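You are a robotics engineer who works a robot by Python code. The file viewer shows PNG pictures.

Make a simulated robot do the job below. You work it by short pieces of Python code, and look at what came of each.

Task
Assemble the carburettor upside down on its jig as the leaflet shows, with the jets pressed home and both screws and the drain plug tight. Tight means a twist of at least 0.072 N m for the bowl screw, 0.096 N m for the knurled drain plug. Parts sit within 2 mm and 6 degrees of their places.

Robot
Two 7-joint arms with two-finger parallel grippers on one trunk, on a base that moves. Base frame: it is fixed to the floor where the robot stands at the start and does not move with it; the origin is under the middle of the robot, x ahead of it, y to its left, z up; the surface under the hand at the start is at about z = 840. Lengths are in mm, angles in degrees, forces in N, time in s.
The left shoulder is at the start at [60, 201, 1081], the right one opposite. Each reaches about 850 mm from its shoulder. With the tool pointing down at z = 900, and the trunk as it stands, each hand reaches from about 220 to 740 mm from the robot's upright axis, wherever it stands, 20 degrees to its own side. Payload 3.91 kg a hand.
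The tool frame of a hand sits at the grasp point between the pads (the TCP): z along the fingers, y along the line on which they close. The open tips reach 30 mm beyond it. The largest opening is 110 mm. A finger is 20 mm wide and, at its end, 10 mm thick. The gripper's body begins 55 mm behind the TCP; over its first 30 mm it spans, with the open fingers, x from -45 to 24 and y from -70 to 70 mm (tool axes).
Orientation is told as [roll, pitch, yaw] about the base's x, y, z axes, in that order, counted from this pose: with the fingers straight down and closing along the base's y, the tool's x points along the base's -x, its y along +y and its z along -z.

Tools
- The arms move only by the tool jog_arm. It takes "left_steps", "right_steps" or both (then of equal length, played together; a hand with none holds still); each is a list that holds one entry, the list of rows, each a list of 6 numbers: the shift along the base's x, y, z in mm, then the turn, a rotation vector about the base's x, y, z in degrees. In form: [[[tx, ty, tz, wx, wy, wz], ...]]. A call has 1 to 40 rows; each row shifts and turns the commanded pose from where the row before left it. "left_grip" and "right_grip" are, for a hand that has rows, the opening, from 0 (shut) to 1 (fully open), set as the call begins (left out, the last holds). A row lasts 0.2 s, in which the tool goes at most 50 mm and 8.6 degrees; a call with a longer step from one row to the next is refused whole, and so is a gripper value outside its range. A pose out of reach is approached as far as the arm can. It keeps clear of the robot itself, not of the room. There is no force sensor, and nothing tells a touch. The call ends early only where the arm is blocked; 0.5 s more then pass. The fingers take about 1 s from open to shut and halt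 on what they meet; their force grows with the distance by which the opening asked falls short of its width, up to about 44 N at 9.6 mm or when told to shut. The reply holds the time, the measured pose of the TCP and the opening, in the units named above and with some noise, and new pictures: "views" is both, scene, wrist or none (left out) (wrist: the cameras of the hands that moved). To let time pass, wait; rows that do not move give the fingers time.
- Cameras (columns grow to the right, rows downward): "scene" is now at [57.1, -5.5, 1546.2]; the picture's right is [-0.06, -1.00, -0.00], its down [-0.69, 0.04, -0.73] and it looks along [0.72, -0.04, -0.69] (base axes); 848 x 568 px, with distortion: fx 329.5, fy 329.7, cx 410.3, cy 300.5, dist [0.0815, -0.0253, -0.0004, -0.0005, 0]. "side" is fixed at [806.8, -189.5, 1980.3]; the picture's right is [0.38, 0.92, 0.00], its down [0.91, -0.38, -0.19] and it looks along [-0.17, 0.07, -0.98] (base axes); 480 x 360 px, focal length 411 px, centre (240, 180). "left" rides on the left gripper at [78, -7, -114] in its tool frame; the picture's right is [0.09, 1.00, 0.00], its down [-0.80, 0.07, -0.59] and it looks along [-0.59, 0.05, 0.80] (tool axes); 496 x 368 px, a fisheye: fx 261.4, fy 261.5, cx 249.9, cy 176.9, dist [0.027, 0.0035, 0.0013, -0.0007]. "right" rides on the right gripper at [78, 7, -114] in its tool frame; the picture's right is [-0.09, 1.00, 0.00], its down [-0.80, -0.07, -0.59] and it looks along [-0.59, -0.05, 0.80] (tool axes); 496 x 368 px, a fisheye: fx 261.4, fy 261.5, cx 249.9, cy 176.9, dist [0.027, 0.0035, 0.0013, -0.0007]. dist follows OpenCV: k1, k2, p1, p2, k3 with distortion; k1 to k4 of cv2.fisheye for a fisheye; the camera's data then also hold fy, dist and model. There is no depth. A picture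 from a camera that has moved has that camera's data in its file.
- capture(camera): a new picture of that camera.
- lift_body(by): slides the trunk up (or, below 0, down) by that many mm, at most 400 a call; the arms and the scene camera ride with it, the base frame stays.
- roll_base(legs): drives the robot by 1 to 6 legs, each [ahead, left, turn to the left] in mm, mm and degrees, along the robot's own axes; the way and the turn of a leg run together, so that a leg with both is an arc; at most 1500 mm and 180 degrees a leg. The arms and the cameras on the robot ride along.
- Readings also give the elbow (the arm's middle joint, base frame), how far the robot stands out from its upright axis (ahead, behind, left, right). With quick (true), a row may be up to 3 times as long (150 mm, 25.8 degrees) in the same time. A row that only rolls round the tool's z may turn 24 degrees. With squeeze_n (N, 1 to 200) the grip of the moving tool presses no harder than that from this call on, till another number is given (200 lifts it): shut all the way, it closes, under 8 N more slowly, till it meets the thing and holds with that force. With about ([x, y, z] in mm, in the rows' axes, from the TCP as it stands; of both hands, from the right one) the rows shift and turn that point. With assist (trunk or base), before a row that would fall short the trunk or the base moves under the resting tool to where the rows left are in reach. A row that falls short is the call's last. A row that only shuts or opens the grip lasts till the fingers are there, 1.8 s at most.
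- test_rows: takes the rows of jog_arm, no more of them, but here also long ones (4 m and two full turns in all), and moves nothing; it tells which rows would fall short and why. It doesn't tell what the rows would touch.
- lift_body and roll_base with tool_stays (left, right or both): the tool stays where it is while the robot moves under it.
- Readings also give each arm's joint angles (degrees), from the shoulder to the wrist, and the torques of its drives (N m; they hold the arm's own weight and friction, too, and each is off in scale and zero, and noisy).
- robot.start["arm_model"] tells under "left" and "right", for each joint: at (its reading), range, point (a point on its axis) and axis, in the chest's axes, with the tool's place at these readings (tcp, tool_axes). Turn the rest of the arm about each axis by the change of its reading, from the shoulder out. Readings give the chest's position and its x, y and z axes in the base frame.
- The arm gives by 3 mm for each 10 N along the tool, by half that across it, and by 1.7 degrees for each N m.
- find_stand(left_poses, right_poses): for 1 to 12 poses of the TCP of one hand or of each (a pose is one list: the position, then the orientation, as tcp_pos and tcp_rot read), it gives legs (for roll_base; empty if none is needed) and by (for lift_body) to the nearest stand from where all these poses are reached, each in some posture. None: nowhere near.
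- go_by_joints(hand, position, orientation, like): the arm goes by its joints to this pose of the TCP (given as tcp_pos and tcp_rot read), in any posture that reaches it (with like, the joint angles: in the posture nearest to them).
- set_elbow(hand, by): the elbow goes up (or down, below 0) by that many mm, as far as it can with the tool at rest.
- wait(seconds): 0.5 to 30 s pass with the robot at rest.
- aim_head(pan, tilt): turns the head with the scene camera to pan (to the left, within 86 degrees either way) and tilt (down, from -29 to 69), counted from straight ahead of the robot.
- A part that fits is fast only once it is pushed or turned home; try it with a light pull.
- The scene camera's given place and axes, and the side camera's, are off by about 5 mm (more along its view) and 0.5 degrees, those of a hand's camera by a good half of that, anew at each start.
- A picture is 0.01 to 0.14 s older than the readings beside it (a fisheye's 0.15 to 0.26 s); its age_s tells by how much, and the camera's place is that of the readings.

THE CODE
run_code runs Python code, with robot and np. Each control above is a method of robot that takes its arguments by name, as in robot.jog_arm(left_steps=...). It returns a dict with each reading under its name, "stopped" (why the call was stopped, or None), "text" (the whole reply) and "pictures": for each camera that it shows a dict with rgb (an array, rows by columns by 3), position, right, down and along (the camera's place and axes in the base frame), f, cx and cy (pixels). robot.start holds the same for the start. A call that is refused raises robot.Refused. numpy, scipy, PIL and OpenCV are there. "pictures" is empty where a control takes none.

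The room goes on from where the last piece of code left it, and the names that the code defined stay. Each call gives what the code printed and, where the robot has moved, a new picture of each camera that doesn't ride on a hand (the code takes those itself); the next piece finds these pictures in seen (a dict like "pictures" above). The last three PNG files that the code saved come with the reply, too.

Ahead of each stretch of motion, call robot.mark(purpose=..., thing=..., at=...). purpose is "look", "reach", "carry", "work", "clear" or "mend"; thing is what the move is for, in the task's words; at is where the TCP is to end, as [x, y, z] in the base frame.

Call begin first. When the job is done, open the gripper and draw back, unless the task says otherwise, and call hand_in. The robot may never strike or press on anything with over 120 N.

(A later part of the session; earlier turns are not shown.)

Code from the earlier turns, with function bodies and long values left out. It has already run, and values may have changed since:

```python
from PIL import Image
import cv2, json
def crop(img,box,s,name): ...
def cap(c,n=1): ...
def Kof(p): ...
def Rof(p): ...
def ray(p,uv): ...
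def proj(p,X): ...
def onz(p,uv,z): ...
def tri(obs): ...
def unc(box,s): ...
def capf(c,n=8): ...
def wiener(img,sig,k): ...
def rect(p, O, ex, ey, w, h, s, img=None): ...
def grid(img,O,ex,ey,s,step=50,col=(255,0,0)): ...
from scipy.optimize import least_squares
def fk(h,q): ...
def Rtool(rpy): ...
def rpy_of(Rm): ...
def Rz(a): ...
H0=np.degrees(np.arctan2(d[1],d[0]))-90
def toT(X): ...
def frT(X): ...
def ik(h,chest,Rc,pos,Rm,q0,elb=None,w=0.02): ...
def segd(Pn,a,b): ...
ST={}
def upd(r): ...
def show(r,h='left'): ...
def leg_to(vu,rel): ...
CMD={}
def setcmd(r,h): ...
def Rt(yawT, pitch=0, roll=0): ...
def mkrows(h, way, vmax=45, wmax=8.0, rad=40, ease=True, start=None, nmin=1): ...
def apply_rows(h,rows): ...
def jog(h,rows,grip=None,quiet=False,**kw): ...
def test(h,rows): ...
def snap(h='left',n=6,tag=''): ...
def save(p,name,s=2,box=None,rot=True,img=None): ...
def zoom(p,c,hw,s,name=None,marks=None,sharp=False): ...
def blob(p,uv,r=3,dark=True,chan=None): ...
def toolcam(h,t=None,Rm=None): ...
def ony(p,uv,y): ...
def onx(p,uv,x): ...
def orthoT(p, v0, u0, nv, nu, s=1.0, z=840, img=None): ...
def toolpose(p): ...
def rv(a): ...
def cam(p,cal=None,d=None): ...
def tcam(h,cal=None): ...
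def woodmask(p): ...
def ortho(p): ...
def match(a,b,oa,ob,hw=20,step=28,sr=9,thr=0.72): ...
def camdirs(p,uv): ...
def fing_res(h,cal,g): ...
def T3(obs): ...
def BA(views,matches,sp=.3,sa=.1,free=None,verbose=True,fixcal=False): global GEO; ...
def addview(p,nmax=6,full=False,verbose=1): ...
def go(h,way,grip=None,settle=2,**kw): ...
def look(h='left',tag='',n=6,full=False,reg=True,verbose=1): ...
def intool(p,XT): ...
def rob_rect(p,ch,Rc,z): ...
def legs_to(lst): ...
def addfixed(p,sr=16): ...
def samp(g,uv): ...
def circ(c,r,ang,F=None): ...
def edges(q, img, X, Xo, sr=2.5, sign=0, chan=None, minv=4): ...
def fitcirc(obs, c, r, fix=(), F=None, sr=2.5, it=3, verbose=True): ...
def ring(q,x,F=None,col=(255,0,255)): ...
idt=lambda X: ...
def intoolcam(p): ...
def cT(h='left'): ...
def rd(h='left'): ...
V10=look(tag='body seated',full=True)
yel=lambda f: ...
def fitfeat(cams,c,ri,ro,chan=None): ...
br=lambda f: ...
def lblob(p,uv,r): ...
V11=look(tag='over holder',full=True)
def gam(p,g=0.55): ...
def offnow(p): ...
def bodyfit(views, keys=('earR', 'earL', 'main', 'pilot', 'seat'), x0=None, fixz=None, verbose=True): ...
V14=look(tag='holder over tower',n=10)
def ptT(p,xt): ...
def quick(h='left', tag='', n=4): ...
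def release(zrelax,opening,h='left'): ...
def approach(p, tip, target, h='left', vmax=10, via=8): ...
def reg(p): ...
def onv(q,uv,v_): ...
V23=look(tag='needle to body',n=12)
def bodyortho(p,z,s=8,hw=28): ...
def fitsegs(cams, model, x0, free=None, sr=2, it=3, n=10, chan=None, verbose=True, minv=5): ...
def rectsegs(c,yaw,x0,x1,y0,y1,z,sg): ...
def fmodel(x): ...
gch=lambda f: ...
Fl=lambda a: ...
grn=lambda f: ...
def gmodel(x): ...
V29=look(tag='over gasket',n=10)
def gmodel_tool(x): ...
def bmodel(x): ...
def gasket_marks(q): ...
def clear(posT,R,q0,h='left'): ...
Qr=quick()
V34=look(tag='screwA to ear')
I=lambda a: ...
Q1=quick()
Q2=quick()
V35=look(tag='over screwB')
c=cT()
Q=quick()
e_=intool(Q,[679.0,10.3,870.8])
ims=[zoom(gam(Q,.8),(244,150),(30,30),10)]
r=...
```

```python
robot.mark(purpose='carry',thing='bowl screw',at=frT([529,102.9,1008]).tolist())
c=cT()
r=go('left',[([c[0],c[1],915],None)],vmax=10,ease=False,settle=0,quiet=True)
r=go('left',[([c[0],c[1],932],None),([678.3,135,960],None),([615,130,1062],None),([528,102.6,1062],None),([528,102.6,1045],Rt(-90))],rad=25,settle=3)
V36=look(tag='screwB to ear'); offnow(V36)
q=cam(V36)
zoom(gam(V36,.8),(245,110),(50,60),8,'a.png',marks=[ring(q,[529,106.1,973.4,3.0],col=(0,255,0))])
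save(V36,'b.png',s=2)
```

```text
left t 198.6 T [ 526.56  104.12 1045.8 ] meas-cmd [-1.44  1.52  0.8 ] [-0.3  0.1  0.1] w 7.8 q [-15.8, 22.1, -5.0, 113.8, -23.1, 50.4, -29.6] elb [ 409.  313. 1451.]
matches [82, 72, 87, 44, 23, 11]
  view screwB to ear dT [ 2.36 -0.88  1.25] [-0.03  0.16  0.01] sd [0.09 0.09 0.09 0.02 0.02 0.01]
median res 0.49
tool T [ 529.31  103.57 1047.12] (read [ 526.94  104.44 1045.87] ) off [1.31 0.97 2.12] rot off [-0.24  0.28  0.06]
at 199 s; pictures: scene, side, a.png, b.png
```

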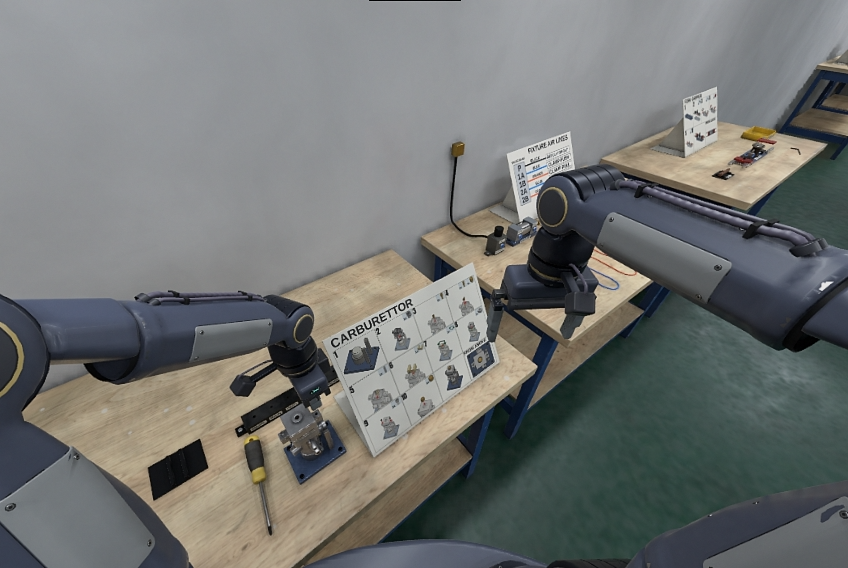

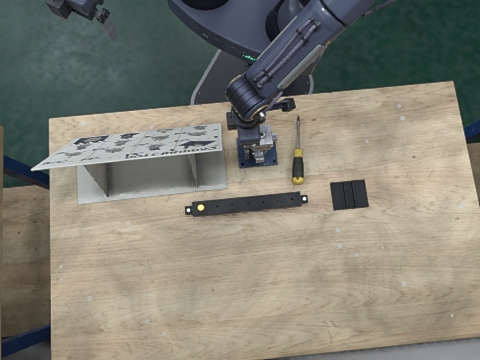

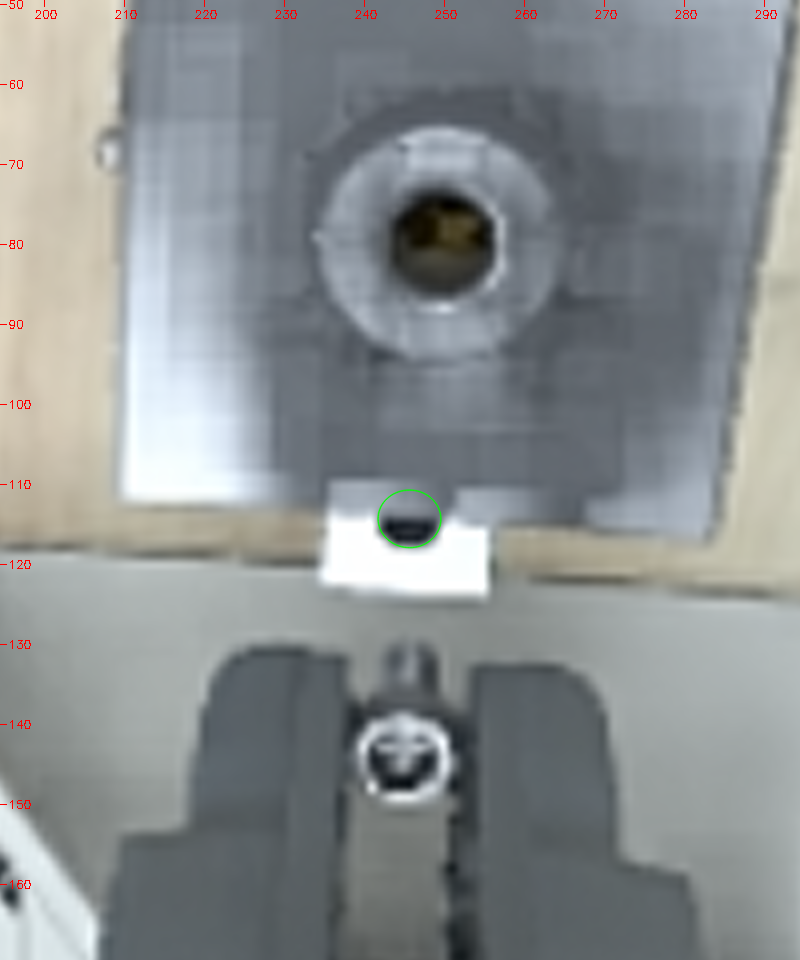

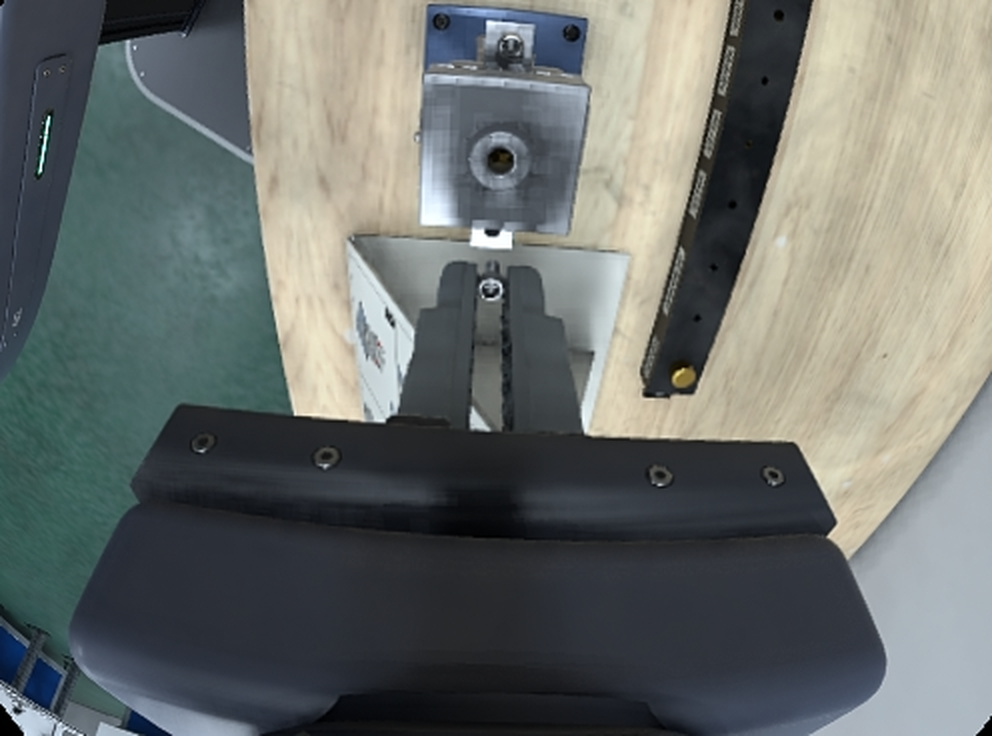

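```python
q=cam(V36); qt=intoolcam(V36)
hR=fitcirc([(q,np.arange(215,326,8),1)],[529,106.1,973.4],3.02,fix='zr')
boss=fitcirc([(q,np.arange(0,360,10),-1),(cam(Qr),np.arange(0,360,10),-1)],[528.8,140.8,999.8],9,sr=1.5)
bh=fitcirc([(q,np.arange(0,360,10),1),(cam(Qr),np.arange(0,360,10),1)],[528.8,140.8,999.8],4.4,sr=1.5)
hdB=onz(qt,(244.9,144.2),25.33); print('head',hdB)
mk=[ring(q,hR,col=(0,255,0)),ring(qt,[hdB[0],hdB[1],25.33,4.3],F=I),ring(qt,[hdB[0],hdB[1],41.2,2.4],F=I,col=(0,255,255))]
a_=zoom(gam(V36,.8),(245,131),(14,22),22); b_=zoom(gam(V36,.8),(245,131),(14,22),22,marks=mk)
Image.fromarray(np.hstack([a_,b_])).save('a.png')
print(intool(V36,hR[:3]))
zoom(V36,(254,23),(20,18),22,'b.png',marks=[ring(q,[528.5,175.2,981.3,4.3])])
```

```text
circle [528.96 106.15 973.4    3.02] n [14] medres 0.13
circle [ 528.74  140.98 1001.39    9.13] n [36, 35] medres 0.24
circle [ 528.4   141.19 1002.13    4.68] n [33, 36] medres 0.24
head [ 3.5  -0.09 25.33]
[ 2.89  0.01 73.71]
at 199 s; pictures: a.png, b.png
```

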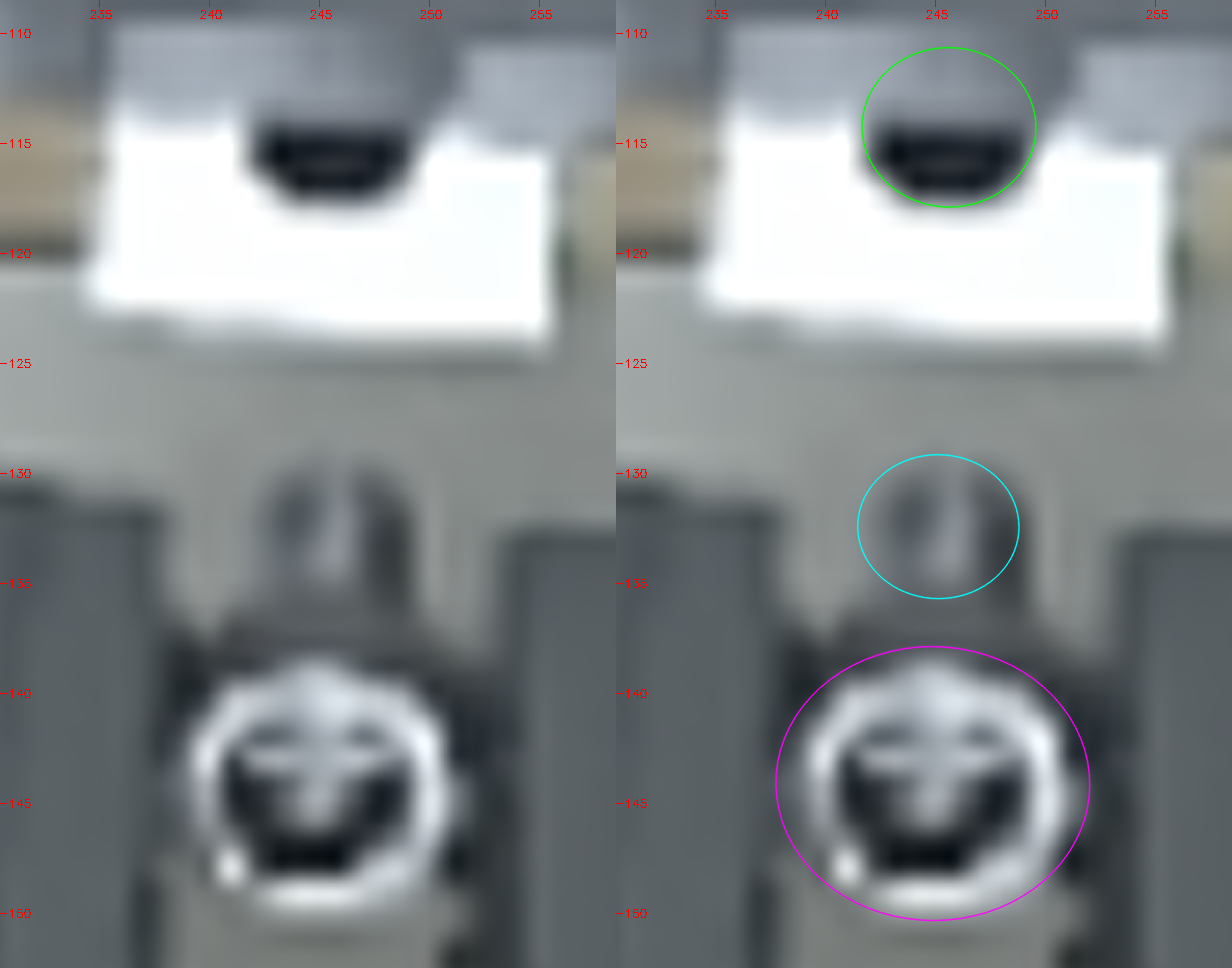

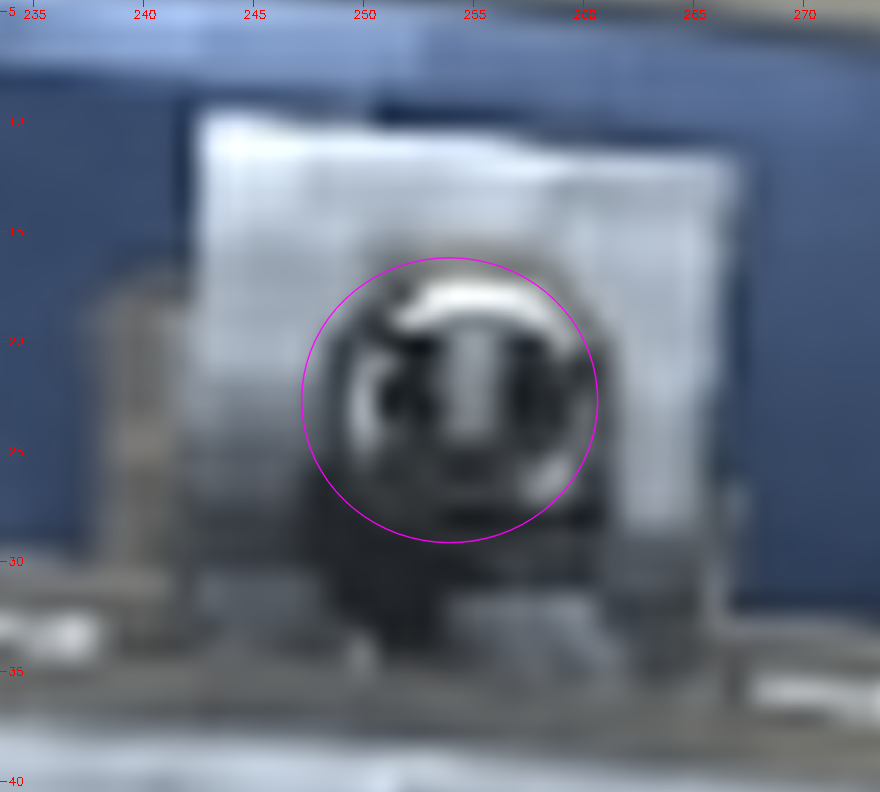

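```python
c=cT()
r=go('left',[([c[0]-.45,c[1]-.1,1016.8],None)],vmax=10,ease=False,settle=3)
Q=quick(); q=cam(Q); qt=intoolcam(Q)
print(intool(Q,hR[:3]))
mk=[ring(q,hR,col=(0,255,0)),ring(qt,[hdB[0],hdB[1],25.33,4.3],F=I),ring(qt,[3.1,.45,41.2,2.4],F=I,col=(0,255,255))]
a_=zoom(gam(Q,.8),(245,135),(14,22),22); b_=zoom(gam(Q,.8),(245,135),(14,22),22,marks=mk)
Image.fromarray(np.hstack([a_,b_])).save('a.png')
```

```text
left t 199.9 T [ 527.32  102.68 1016.8 ] meas-cmd [-0.23  0.18 -0.  ] [-0.3  0.1  0.1] w 7.8 q [-16.7, 25.9, -7.9, 115.5, -23.4, 44.6, -29.6] elb [ 418.  295. 1445.]
  tool T [ 527.99  103.27 1017.69] off [0.44 0.77 0.89] rot off [-0.22  0.25  0.05] n 221 torq [-4.01, -9.03, 2.26, -4.31, 0.04, 0.09, -0.11]
[ 3.05  1.17 44.28]
at 200 s; pictures: scene, side, a.png
```

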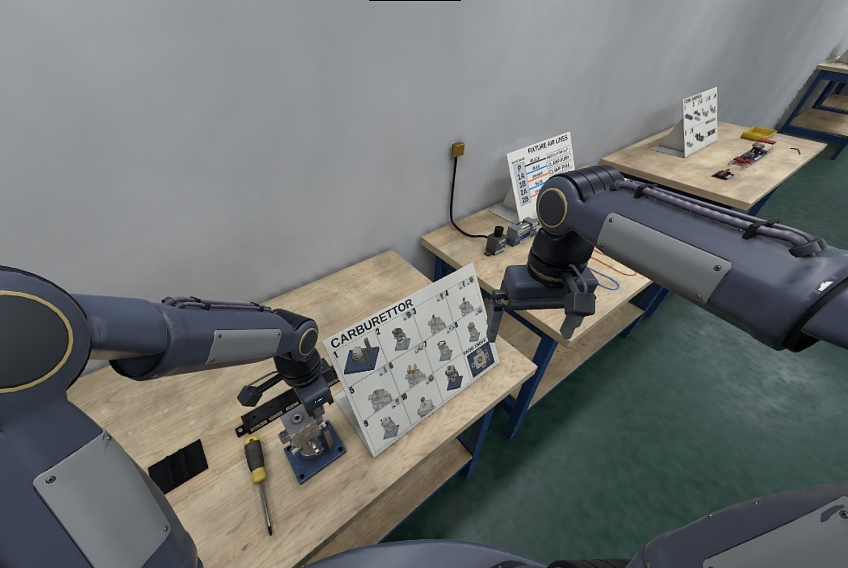

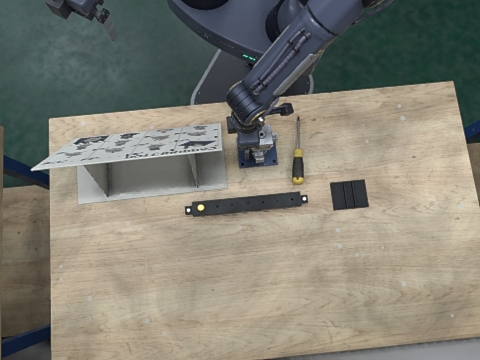

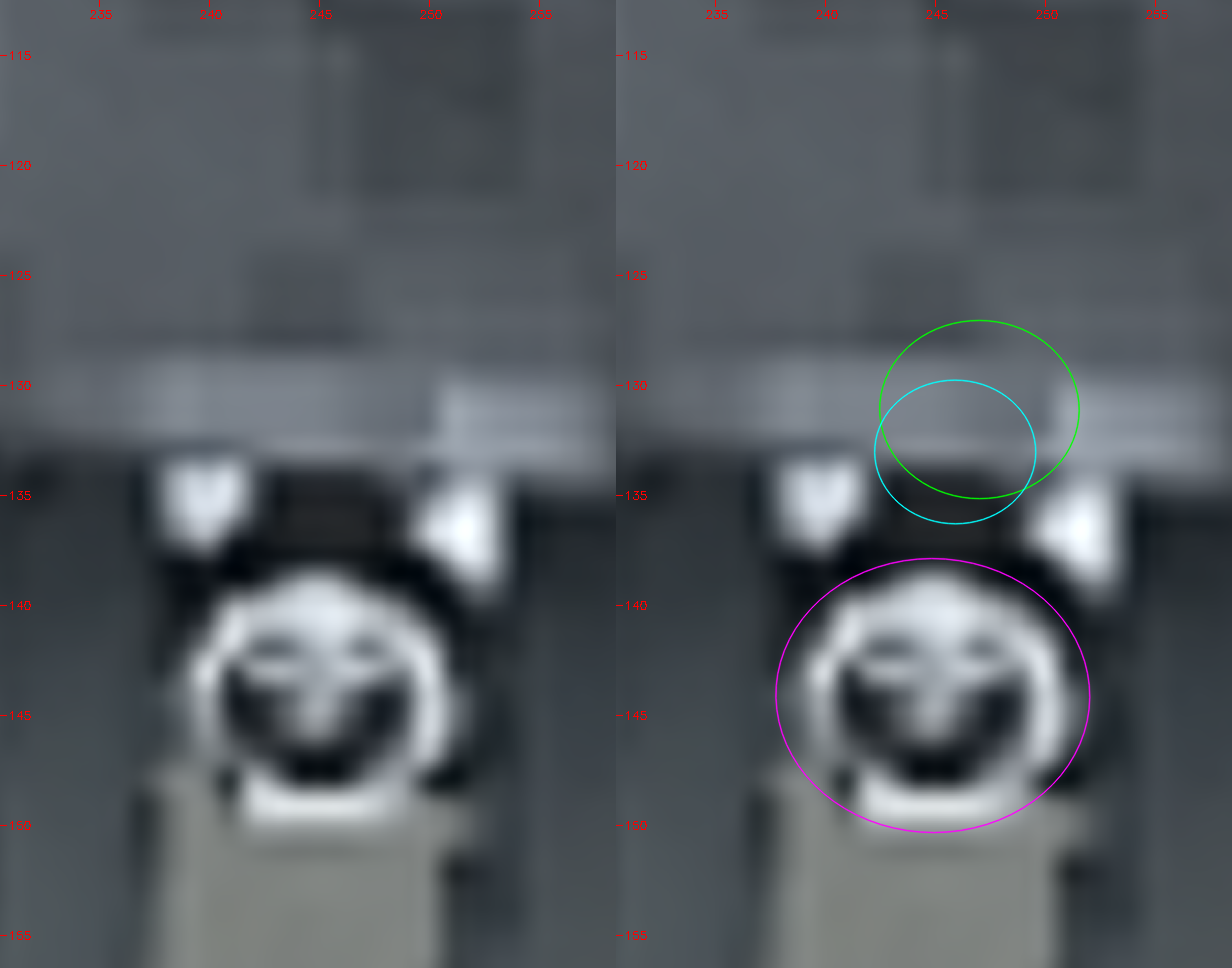

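```python
c=cT()
r=go('left',[(c+[0.5,0,-1],None),(c+[0.5,0,-9.8],None)],vmax=2.6,rad=.5,ease=False,settle=2)
Q=quick(); q=cam(Q); qt=intoolcam(Q)
print(intool(Q,hR[:3]))
mk=[ring(q,hR,col=(0,255,0)),ring(qt,[hdB[0],hdB[1],25.33,4.3],F=I),ring(qt,[3.1,.45,41.2,2.4],F=I,col=(0,255,255))]
a_=zoom(gam(Q,.8),(245,140),(14,22),22); b_=zoom(gam(Q,.8),(245,140),(14,22),22,marks=mk)
Image.fromarray(np.hstack([a_,b_])).save('a.png')
```

```text
left t 201.2 T [ 529.09  101.34 1007.7 ] meas-cmd [ 1.04 -1.16  0.7 ] [-0.2  0.1  0.1] w 7.8 q [-16.3, 27.4, -8.1, 115.6, -23.8, 42.8, -29.3] elb [ 425.  289. 1445.]
  tool T [ 528.8   102.02 1008.25] off [ 0.75 -0.48  1.25] rot off [-0.16  0.21  0.05] n 205 torq [-3.92, -9.27, 2.23, -3.85, 0.1, 0.0, -0.13]
[ 4.23  0.3  34.84]
at 201 s; pictures: scene, side, a.png
```

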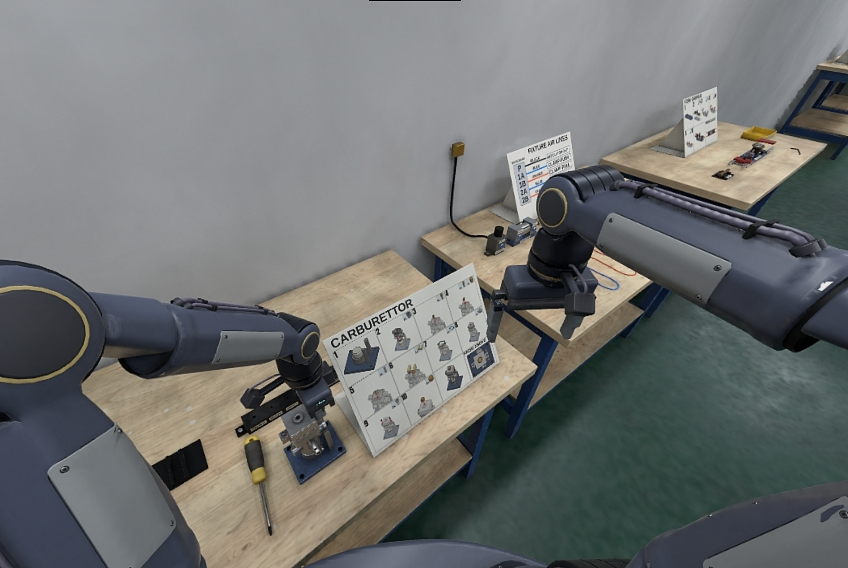

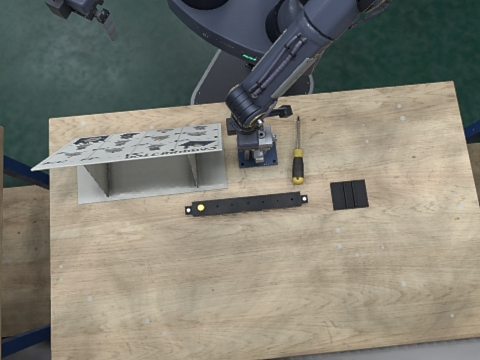

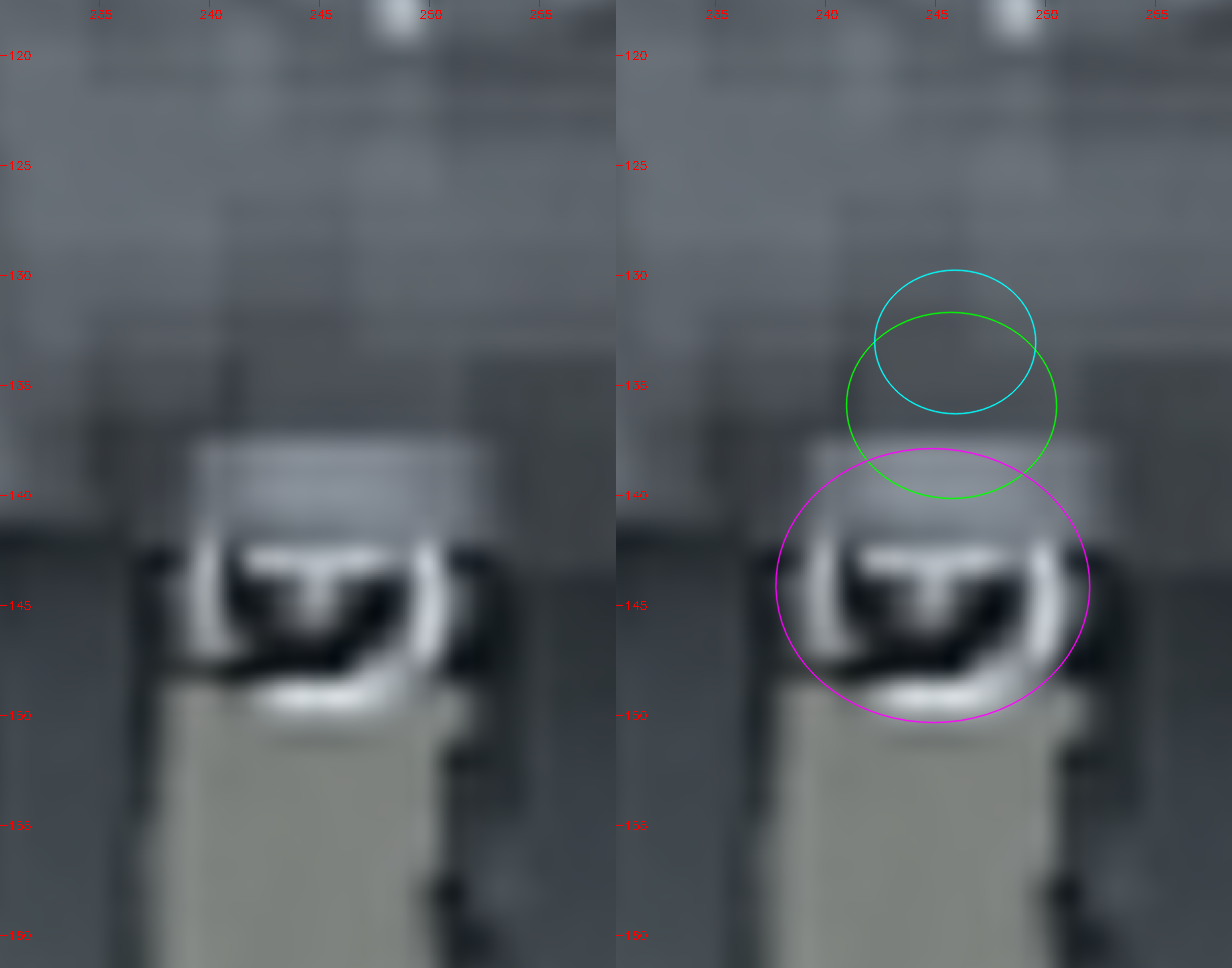

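```python
robot.mark(purpose='clear',thing='bowl screw',at=frT([528,102,1050]).tolist())
r=jog('left',[[*frT([0,0.5,-0.3]),0,0,0]],grip=21)
r=jog('left',np.zeros((2,6)),quiet=True)
Q3=quick()
zoom(gam(Q3,.8),(245,142),(22,20),16,'a.png')
ims=[]
for p in [V34,V10,V11,V14]:
    ims.append(orthoT(cam(p),660,290,230,80,s=4.5,z=853))
Image.fromarray(np.hstack(ims)).save('b.png')
zoom(V34,(260,28),(100,32),7.5,'c.png')
```

```text
left t 202.0 T [ 528.04  103.74 1006.3 ] meas-cmd [-0.01  0.74 -0.4 ] [-0.2  0.2  0.1] w 21.0 q [-16.2, 27.4, -8.2, 115.8, -23.8, 42.7, -29.4] elb [ 421.  287. 1441.]
  tool T [ 528.39  103.35 1007.19] off [0.34 0.35 0.49] rot off [-0.15  0.33  0.05] n 208 torq [-4.2, -9.04, 2.02, -3.92, 0.05, 0.03, -0.08]
at 203 s; pictures: scene, side, a.png, b.png, c.png
```

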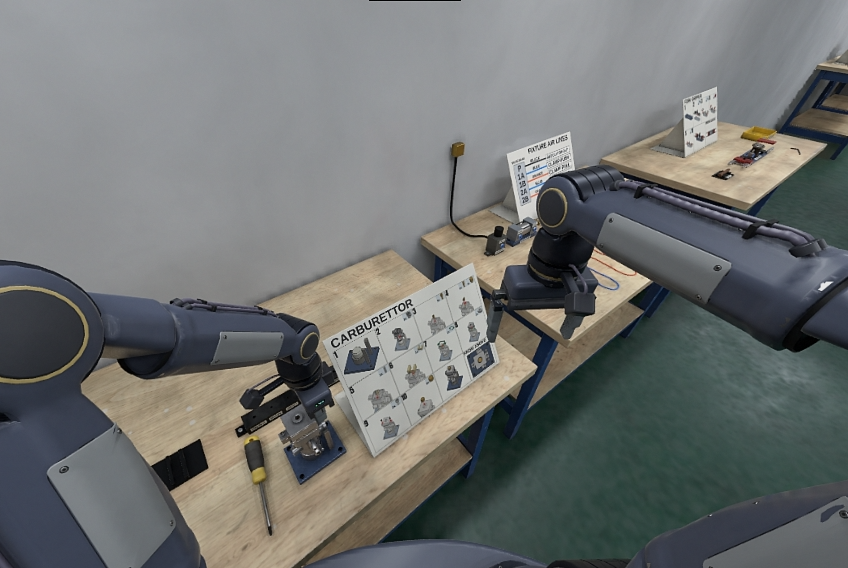

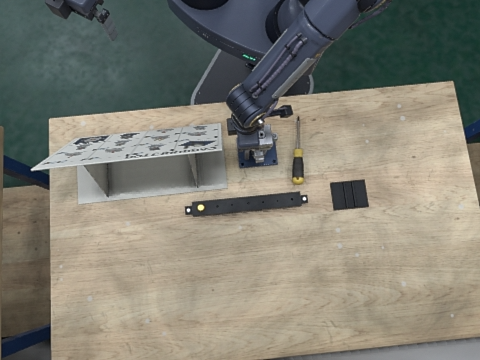

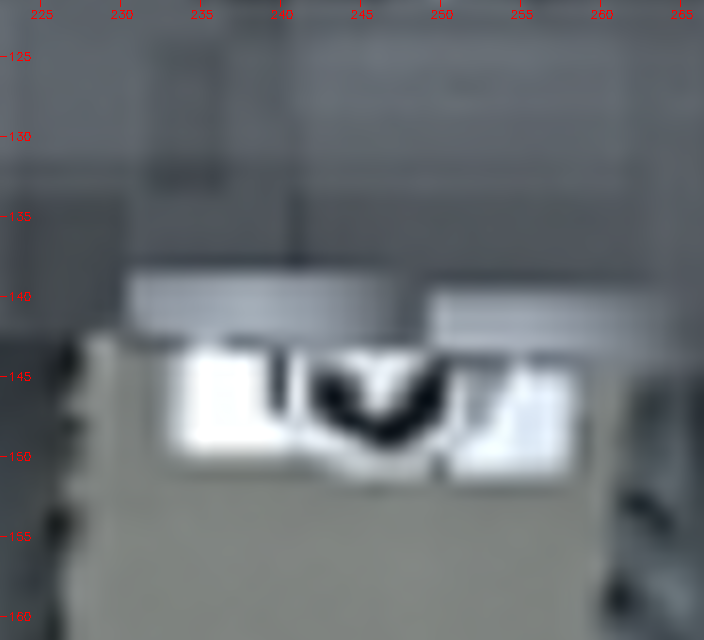

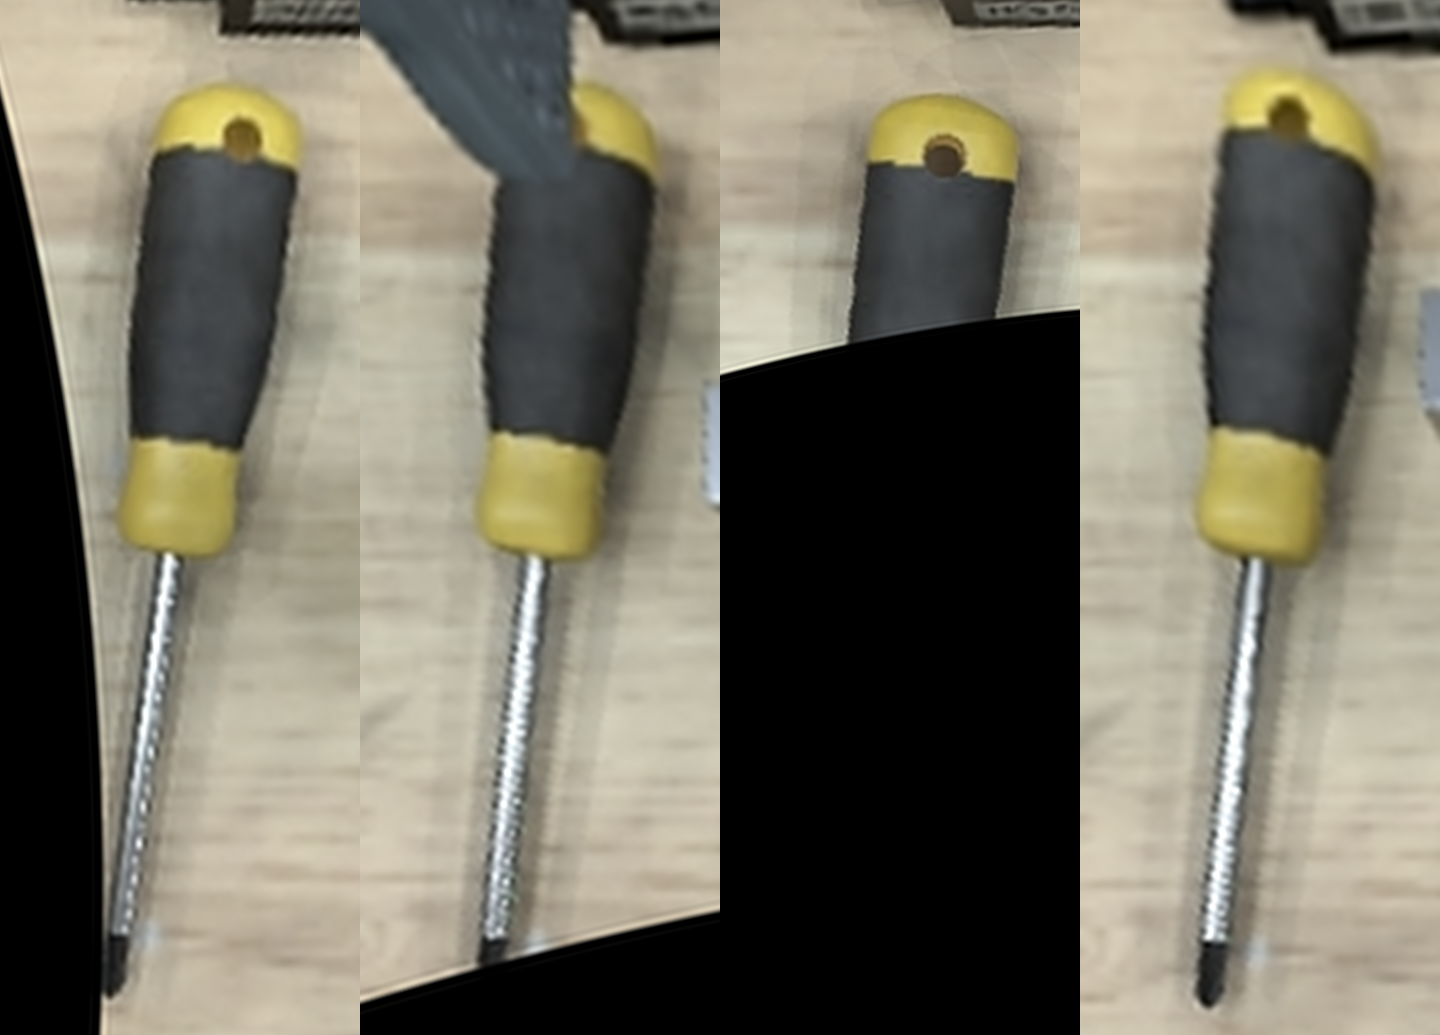

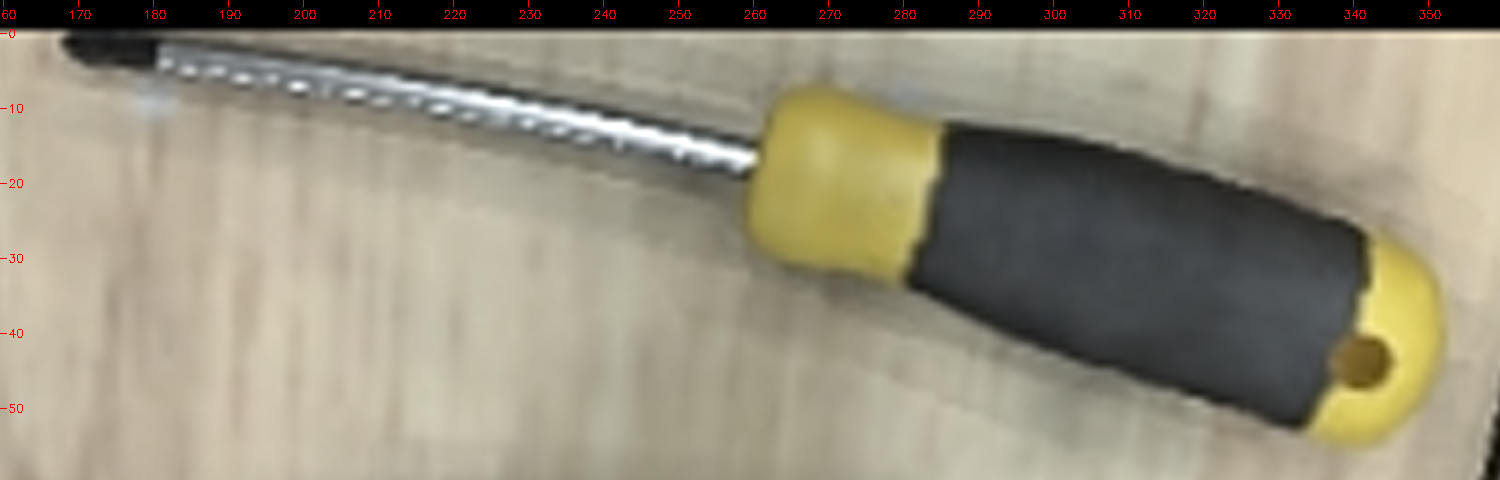

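```python
qt=tcam('left')
for nm,uv in [('rail bl',(90,202.5)),('rail br',(398,221)),('rail tl',(66,243)),('rail tr',(418,262)),('hous bl',(70,252)),('hous br',(414,269)),('hous tl',(35,315)),('hous tr',(443,330))]:
    print(nm,[onx(qt,uv,x_).round(1) for x_ in (16,20,24)])
# axis of the screwdriver from silhouettes
def sil(q,A,B,s,rad):
    d=(B-A)/np.linalg.norm(B-A); Pc=A+d*np.asarray(s)[:,None]; w=toT(q['position'])-Pc; w-=np.outer(w@d,d); L_=np.linalg.norm(w,axis=1)[:,None]; w/=L_
    n=np.cross(d,w); k=(rad/L_); out=[]
    for sg in(1,-1):
        o=sg*n*np.sqrt(1-k**2)+w*k; out.append((Pc+rad*o,o))
    return out
def fitsd(cams,x0,parts,it=4,sr=3,verbose=True):
    x=np.array(x0,float)
    AB=lambda x:(np.array([438,x[0],x[1]]),np.array([640,x[2],x[3]]))
    for k in range(it):
        E=[]
        for q in cams:
            for j,(s,sg) in enumerate(parts):
                for side,(X,o) in enumerate(sil(q,*AB(x),s,x[4+j])):
                    uv0=proj(q,frT(X)); ins=(uv0[:,0]>5)&(uv0[:,0]<q['f32'].shape[1]-5)&(uv0[:,1]>5)&(uv0[:,1]<q['f32'].shape[0]-5)
                    if not ins.any(): continue
                    uv,ok,n=edges(q,q['f32'],frT(X[ins]),frT(X[ins]+.2*o[ins]),sr if k==0 else 1.3,sg,None,15); E.append((q,j,side,s[ins][ok],uv,n))
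        res=lambda y:np.concatenate([((uv-proj(q,frT(sil(q,*AB(y),s,y[4+j])[side][0])))*n).sum(1) for q,j,side,s,uv,n in E if len(s)])
        s_=least_squares(res,x,loss='soft_l1',f_scale=.25); x=s_.x
    print(x,np.median(np.abs(s_.fun)),len(s_.fun)); return x
xs=fitsd([cam(p) for p in(V34,V14,V11,V29,V23)],[265,853,240,853.5,16,2.7],[(np.arange(160,182,2.),1),(np.arange(5,14,1.5),1)])
A_=np.array([438,xs[0],xs[1]]);B_=np.array([640,xs[2],xs[3]]); dS=(B_-A_)/np.linalg.norm(B_-A_); print(dS,np.degrees(np.arctan2(dS[1],dS[0])))
ims=[]
for p in (V34,V14):
    q=cam(p); w=toT(q['position'])-(A_+dS*120); w-=dS*(w@dS); w/=np.linalg.norm(w); n=np.cross(w,dS)
    im=rect(q,frT(A_-dS*10+n*25),frT(dS),frT(-n),225,50,6.5).copy()
    for s in range(0,211,10): cv2.line(im,(int((s+10)*6.5),0),(int((s+10)*6.5),12),(255,0,0),1); cv2.putText(im,str(s),(int((s+10)*6.5)-10,24),0,.4,(255,0,0),1)
    cv2.line(im,(0,162),(1500,162),(255,0,255),1); ims.append(im)
Image.fromarray(np.vstack(ims)).save('a.png')
Rn=capf('right',6); save(Rn,'b.png',s=2)
```

```text
rail bl [array([ 16. , -59.1, -48.2]), array([ 20. , -55.7, -52.2]), array([ 24. , -52.3, -56.3])]
rail br [array([ 16. ,  61.3, -47.9]), array([ 20. ,  57.2, -51.9]), array([ 24. ,  53.1, -56. ])]
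rail tl [array([ 16. , -59. , -68.4]), array([ 20. , -55.6, -71.2]), array([ 24. , -52.3, -73.9])]
rail tr [array([ 16. ,  60.7, -68.6]), array([ 20. ,  56.6, -71.4]), array([ 24. ,  52.6, -74.1])]
hous bl [array([ 16. , -55.7, -71.5]), array([ 20. , -52.5, -74.1]), array([ 24. , -49.4, -76.7])]
hous br [array([ 16. ,  57.4, -71.4]), array([ 20. ,  53.5, -74. ]), array([ 24. ,  49.7, -76.6])]
hous tl [array([ 16. , -57.2, -94.8]), array([ 20. , -53.9, -95.9]), array([ 24. , -50.7, -97. ])]
hous tr [array([ 16. ,  58.6, -95. ]), array([ 20. ,  54.7, -96.1]), array([ 24. ,  50.7, -97.2])]
[265.22 844.6  238.01 855.11  16.29   2.83] 0.20923921766714682 136
[ 0.99 -0.13  0.05] -7.670551473730624
at 203 s; pictures: a.png, b.png
```

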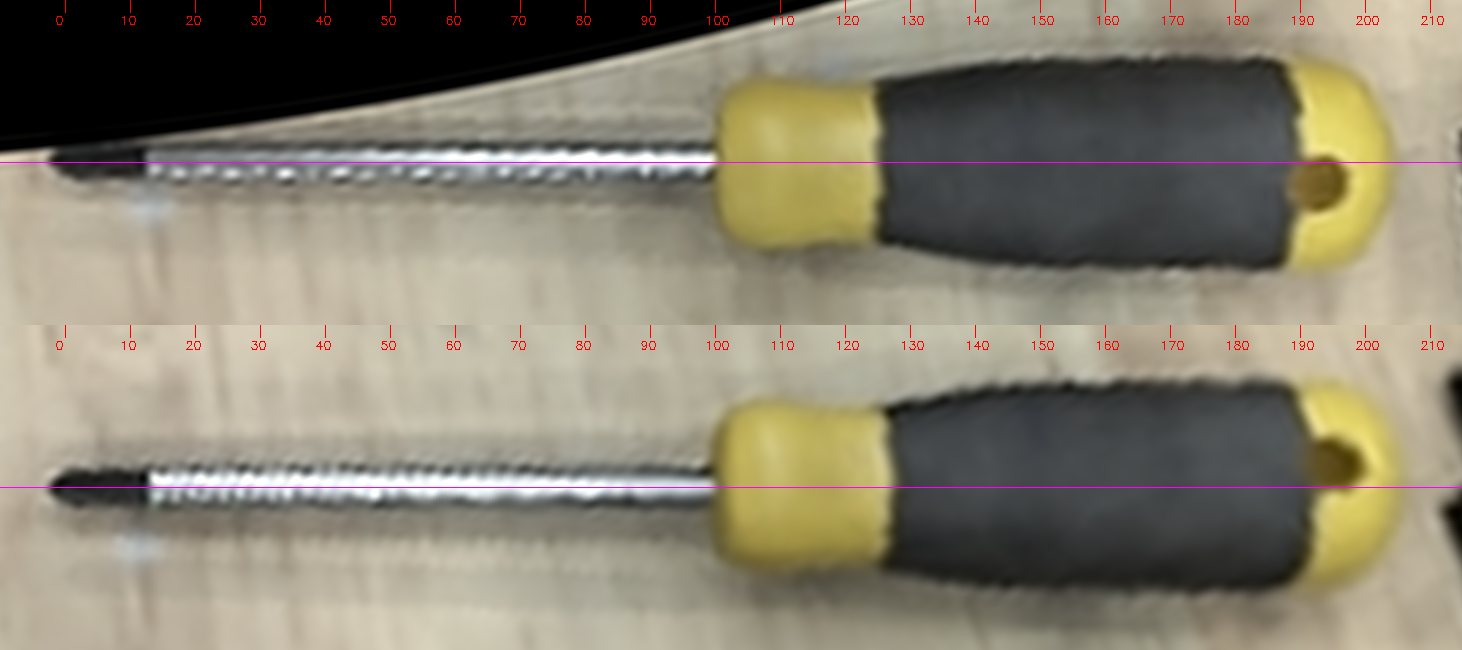

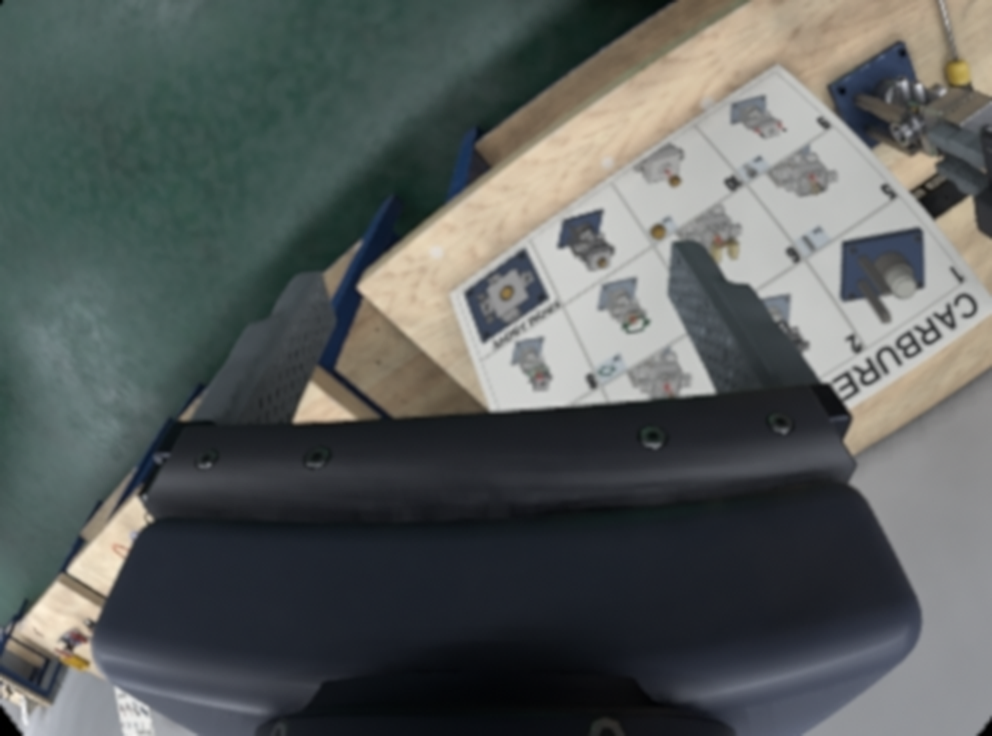

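```python
print(ST['chest position'],ST['robot x, y, heading'],ST['right_tcp_pos'],CMD['right'][0])
ch=np.array(ST['chest position']); Rc=np.array(ST['chest axes']).T
qr=np.array(ST['right_joint angles'])
def rframe(P_): return (Rc.T@(frT(np.array(P_,float))-ch)).round(0)
for P_,R_ in [((330,50,1200),Rt(-20)),((400,200,1100),Rt(-7.7)),((550,250,950),Rt(-7.7)),((550,250,873),Rt(-7.7))]:
    qr,e,pts=ik('right',ch,Rc,frT(np.array(P_,float)),R_,qr); print(P_,rframe(P_),qr,round(e,1),((pts[3]-ch)@Rc).round(0),((pts[5]-ch)@Rc).round(0))
p0=frT(np.array([550,250,873.]))
print(robot.find_stand(right_poses=[[*p0,0,0,H0-7.7]]))
rows=mkrows('right',[(frT([350,0,1200]),Rt(-25)),(frT([420,260,1050]),Rt(-7.7)),(frT([550,250,873]),Rt(-7.7))],vmax=45)
test('right',rows)
```

```text
[153.5, 142.5, 1144.8] [154.0, 143.9, -50.1] [238.4, -294.1, 1227.2] [ 237.8 -293.4 1227.4]
(330, 50, 1200) [260.  14.  56.] [-31.02  16.14  28.94 105.7  -17.91  78.61  53.38] 0.0 [ 139. -267.  322.] [260.  14. 261.]
(400, 200, 1100) [237. 177. -44.] [-48.83  46.22  25.91  92.95 -27.28  66.84  60.96] 0.0 [ 219. -109.  283.] [236. 177. 161.]
(550, 250, 950) [ 335.  301. -194.] [-50.8   81.2   19.51  56.15 -33.27  65.9   51.25] 0.0 [269.  24. 138.] [335. 301.  11.]
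(550, 250, 873) [ 335.  301. -271.] [-50.02  89.19  17.59  54.7  -35.07  59.08  51.72] 0.0 [276.  40.  94.] [335. 301. -66.]
{'stopped': None, 'text': 'legs: [[0.0, 0.0, 30.0]]\nby: -100.0', 'legs': [[0.0, 0.0, 30.0]], 'by': -100.0, 'pictures': {}}
19 rows: right hand would fall short: row 12, 13, 16, 17, 18, 19 (row 12: the arm would meet the other arm; short by 16.0 mm and 1.0 degrees; the last pose is in reach with the trunk moved by -100.0 mm; with assist the robot looks for a place from which the rows are in reach)
at 203 s; pictures: scene, side
```

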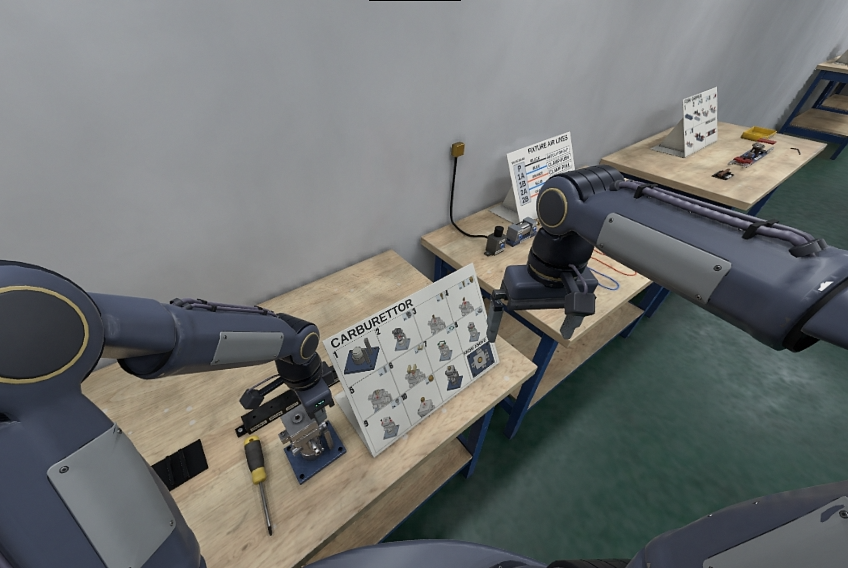

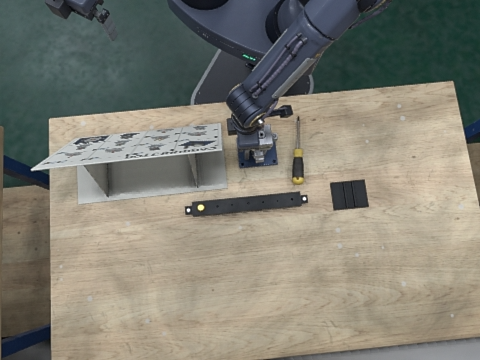

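```python
def W_(way): return [(frT(np.array(w[0],float)),w[1]) for w in way]
def pad2(a,b,da=0,db=0):
    a=np.vstack([np.zeros((da,6)),a]); b=np.vstack([np.zeros((db,6)),b]); n=max(len(a),len(b))
    return np.vstack([a,np.zeros((n-len(a),6))]),np.vstack([b,np.zeros((n-len(b),6))])
def test2(a,b):
    t=robot.test_rows(left_steps=[a.tolist()],right_steps=[b.tolist()])['text']; print(len(a),t); return t
SDp=lambda s: A_+dS*s
print(toT(Rt(0,-30)[:,2]),toT(Rt(0,-30)[:,0]),SDp(113))
cl=cT()
rl=mkrows('left',W_([([cl[0],cl[1],1060],None),([545,200,1090],None),([620,440,1180],Rt(-60))]),rad=25)
for lean in (0,15,25,35):
    Rp=Rt(-7.7,-lean); zt=toT(Rp[:,2]); g=SDp(113)-zt*20
    rr=mkrows('right',W_([([370,30,1200],None),(g-zt*170,Rp),(g,Rp)]))
    print(lean,g); test2(*pad2(rl,rr,0,3))
```

```text
[ 0.5   0.   -0.87] [-0.87  0.   -0.5 ] [549.84 250.16 850.42]
0 [549.84 250.16 870.42]
22 every row is in reach
15 [544.71 250.85 869.74]
21 every row is in reach
25 [541.46 251.29 868.55]
21 right hand would fall short: row 19, 20, 21 (row 19: the arm would meet the robot's body; short by 17.0 mm and 0.0 degrees; another posture of the arm reaches the last pose; with assist the robot looks for a place from which the rows are in reach)
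35 [538.47 251.69 866.8 ]
21 right hand would fall short: row 14, 15, 16 (row 14: the arm would meet the other arm; short by 15.0 mm and 1.0 degrees; the last pose is in reach with the trunk moved by -100.0 mm; with assist the robot looks for a place from which the rows are in reach)
at 203 s; pictures: scene, side
```

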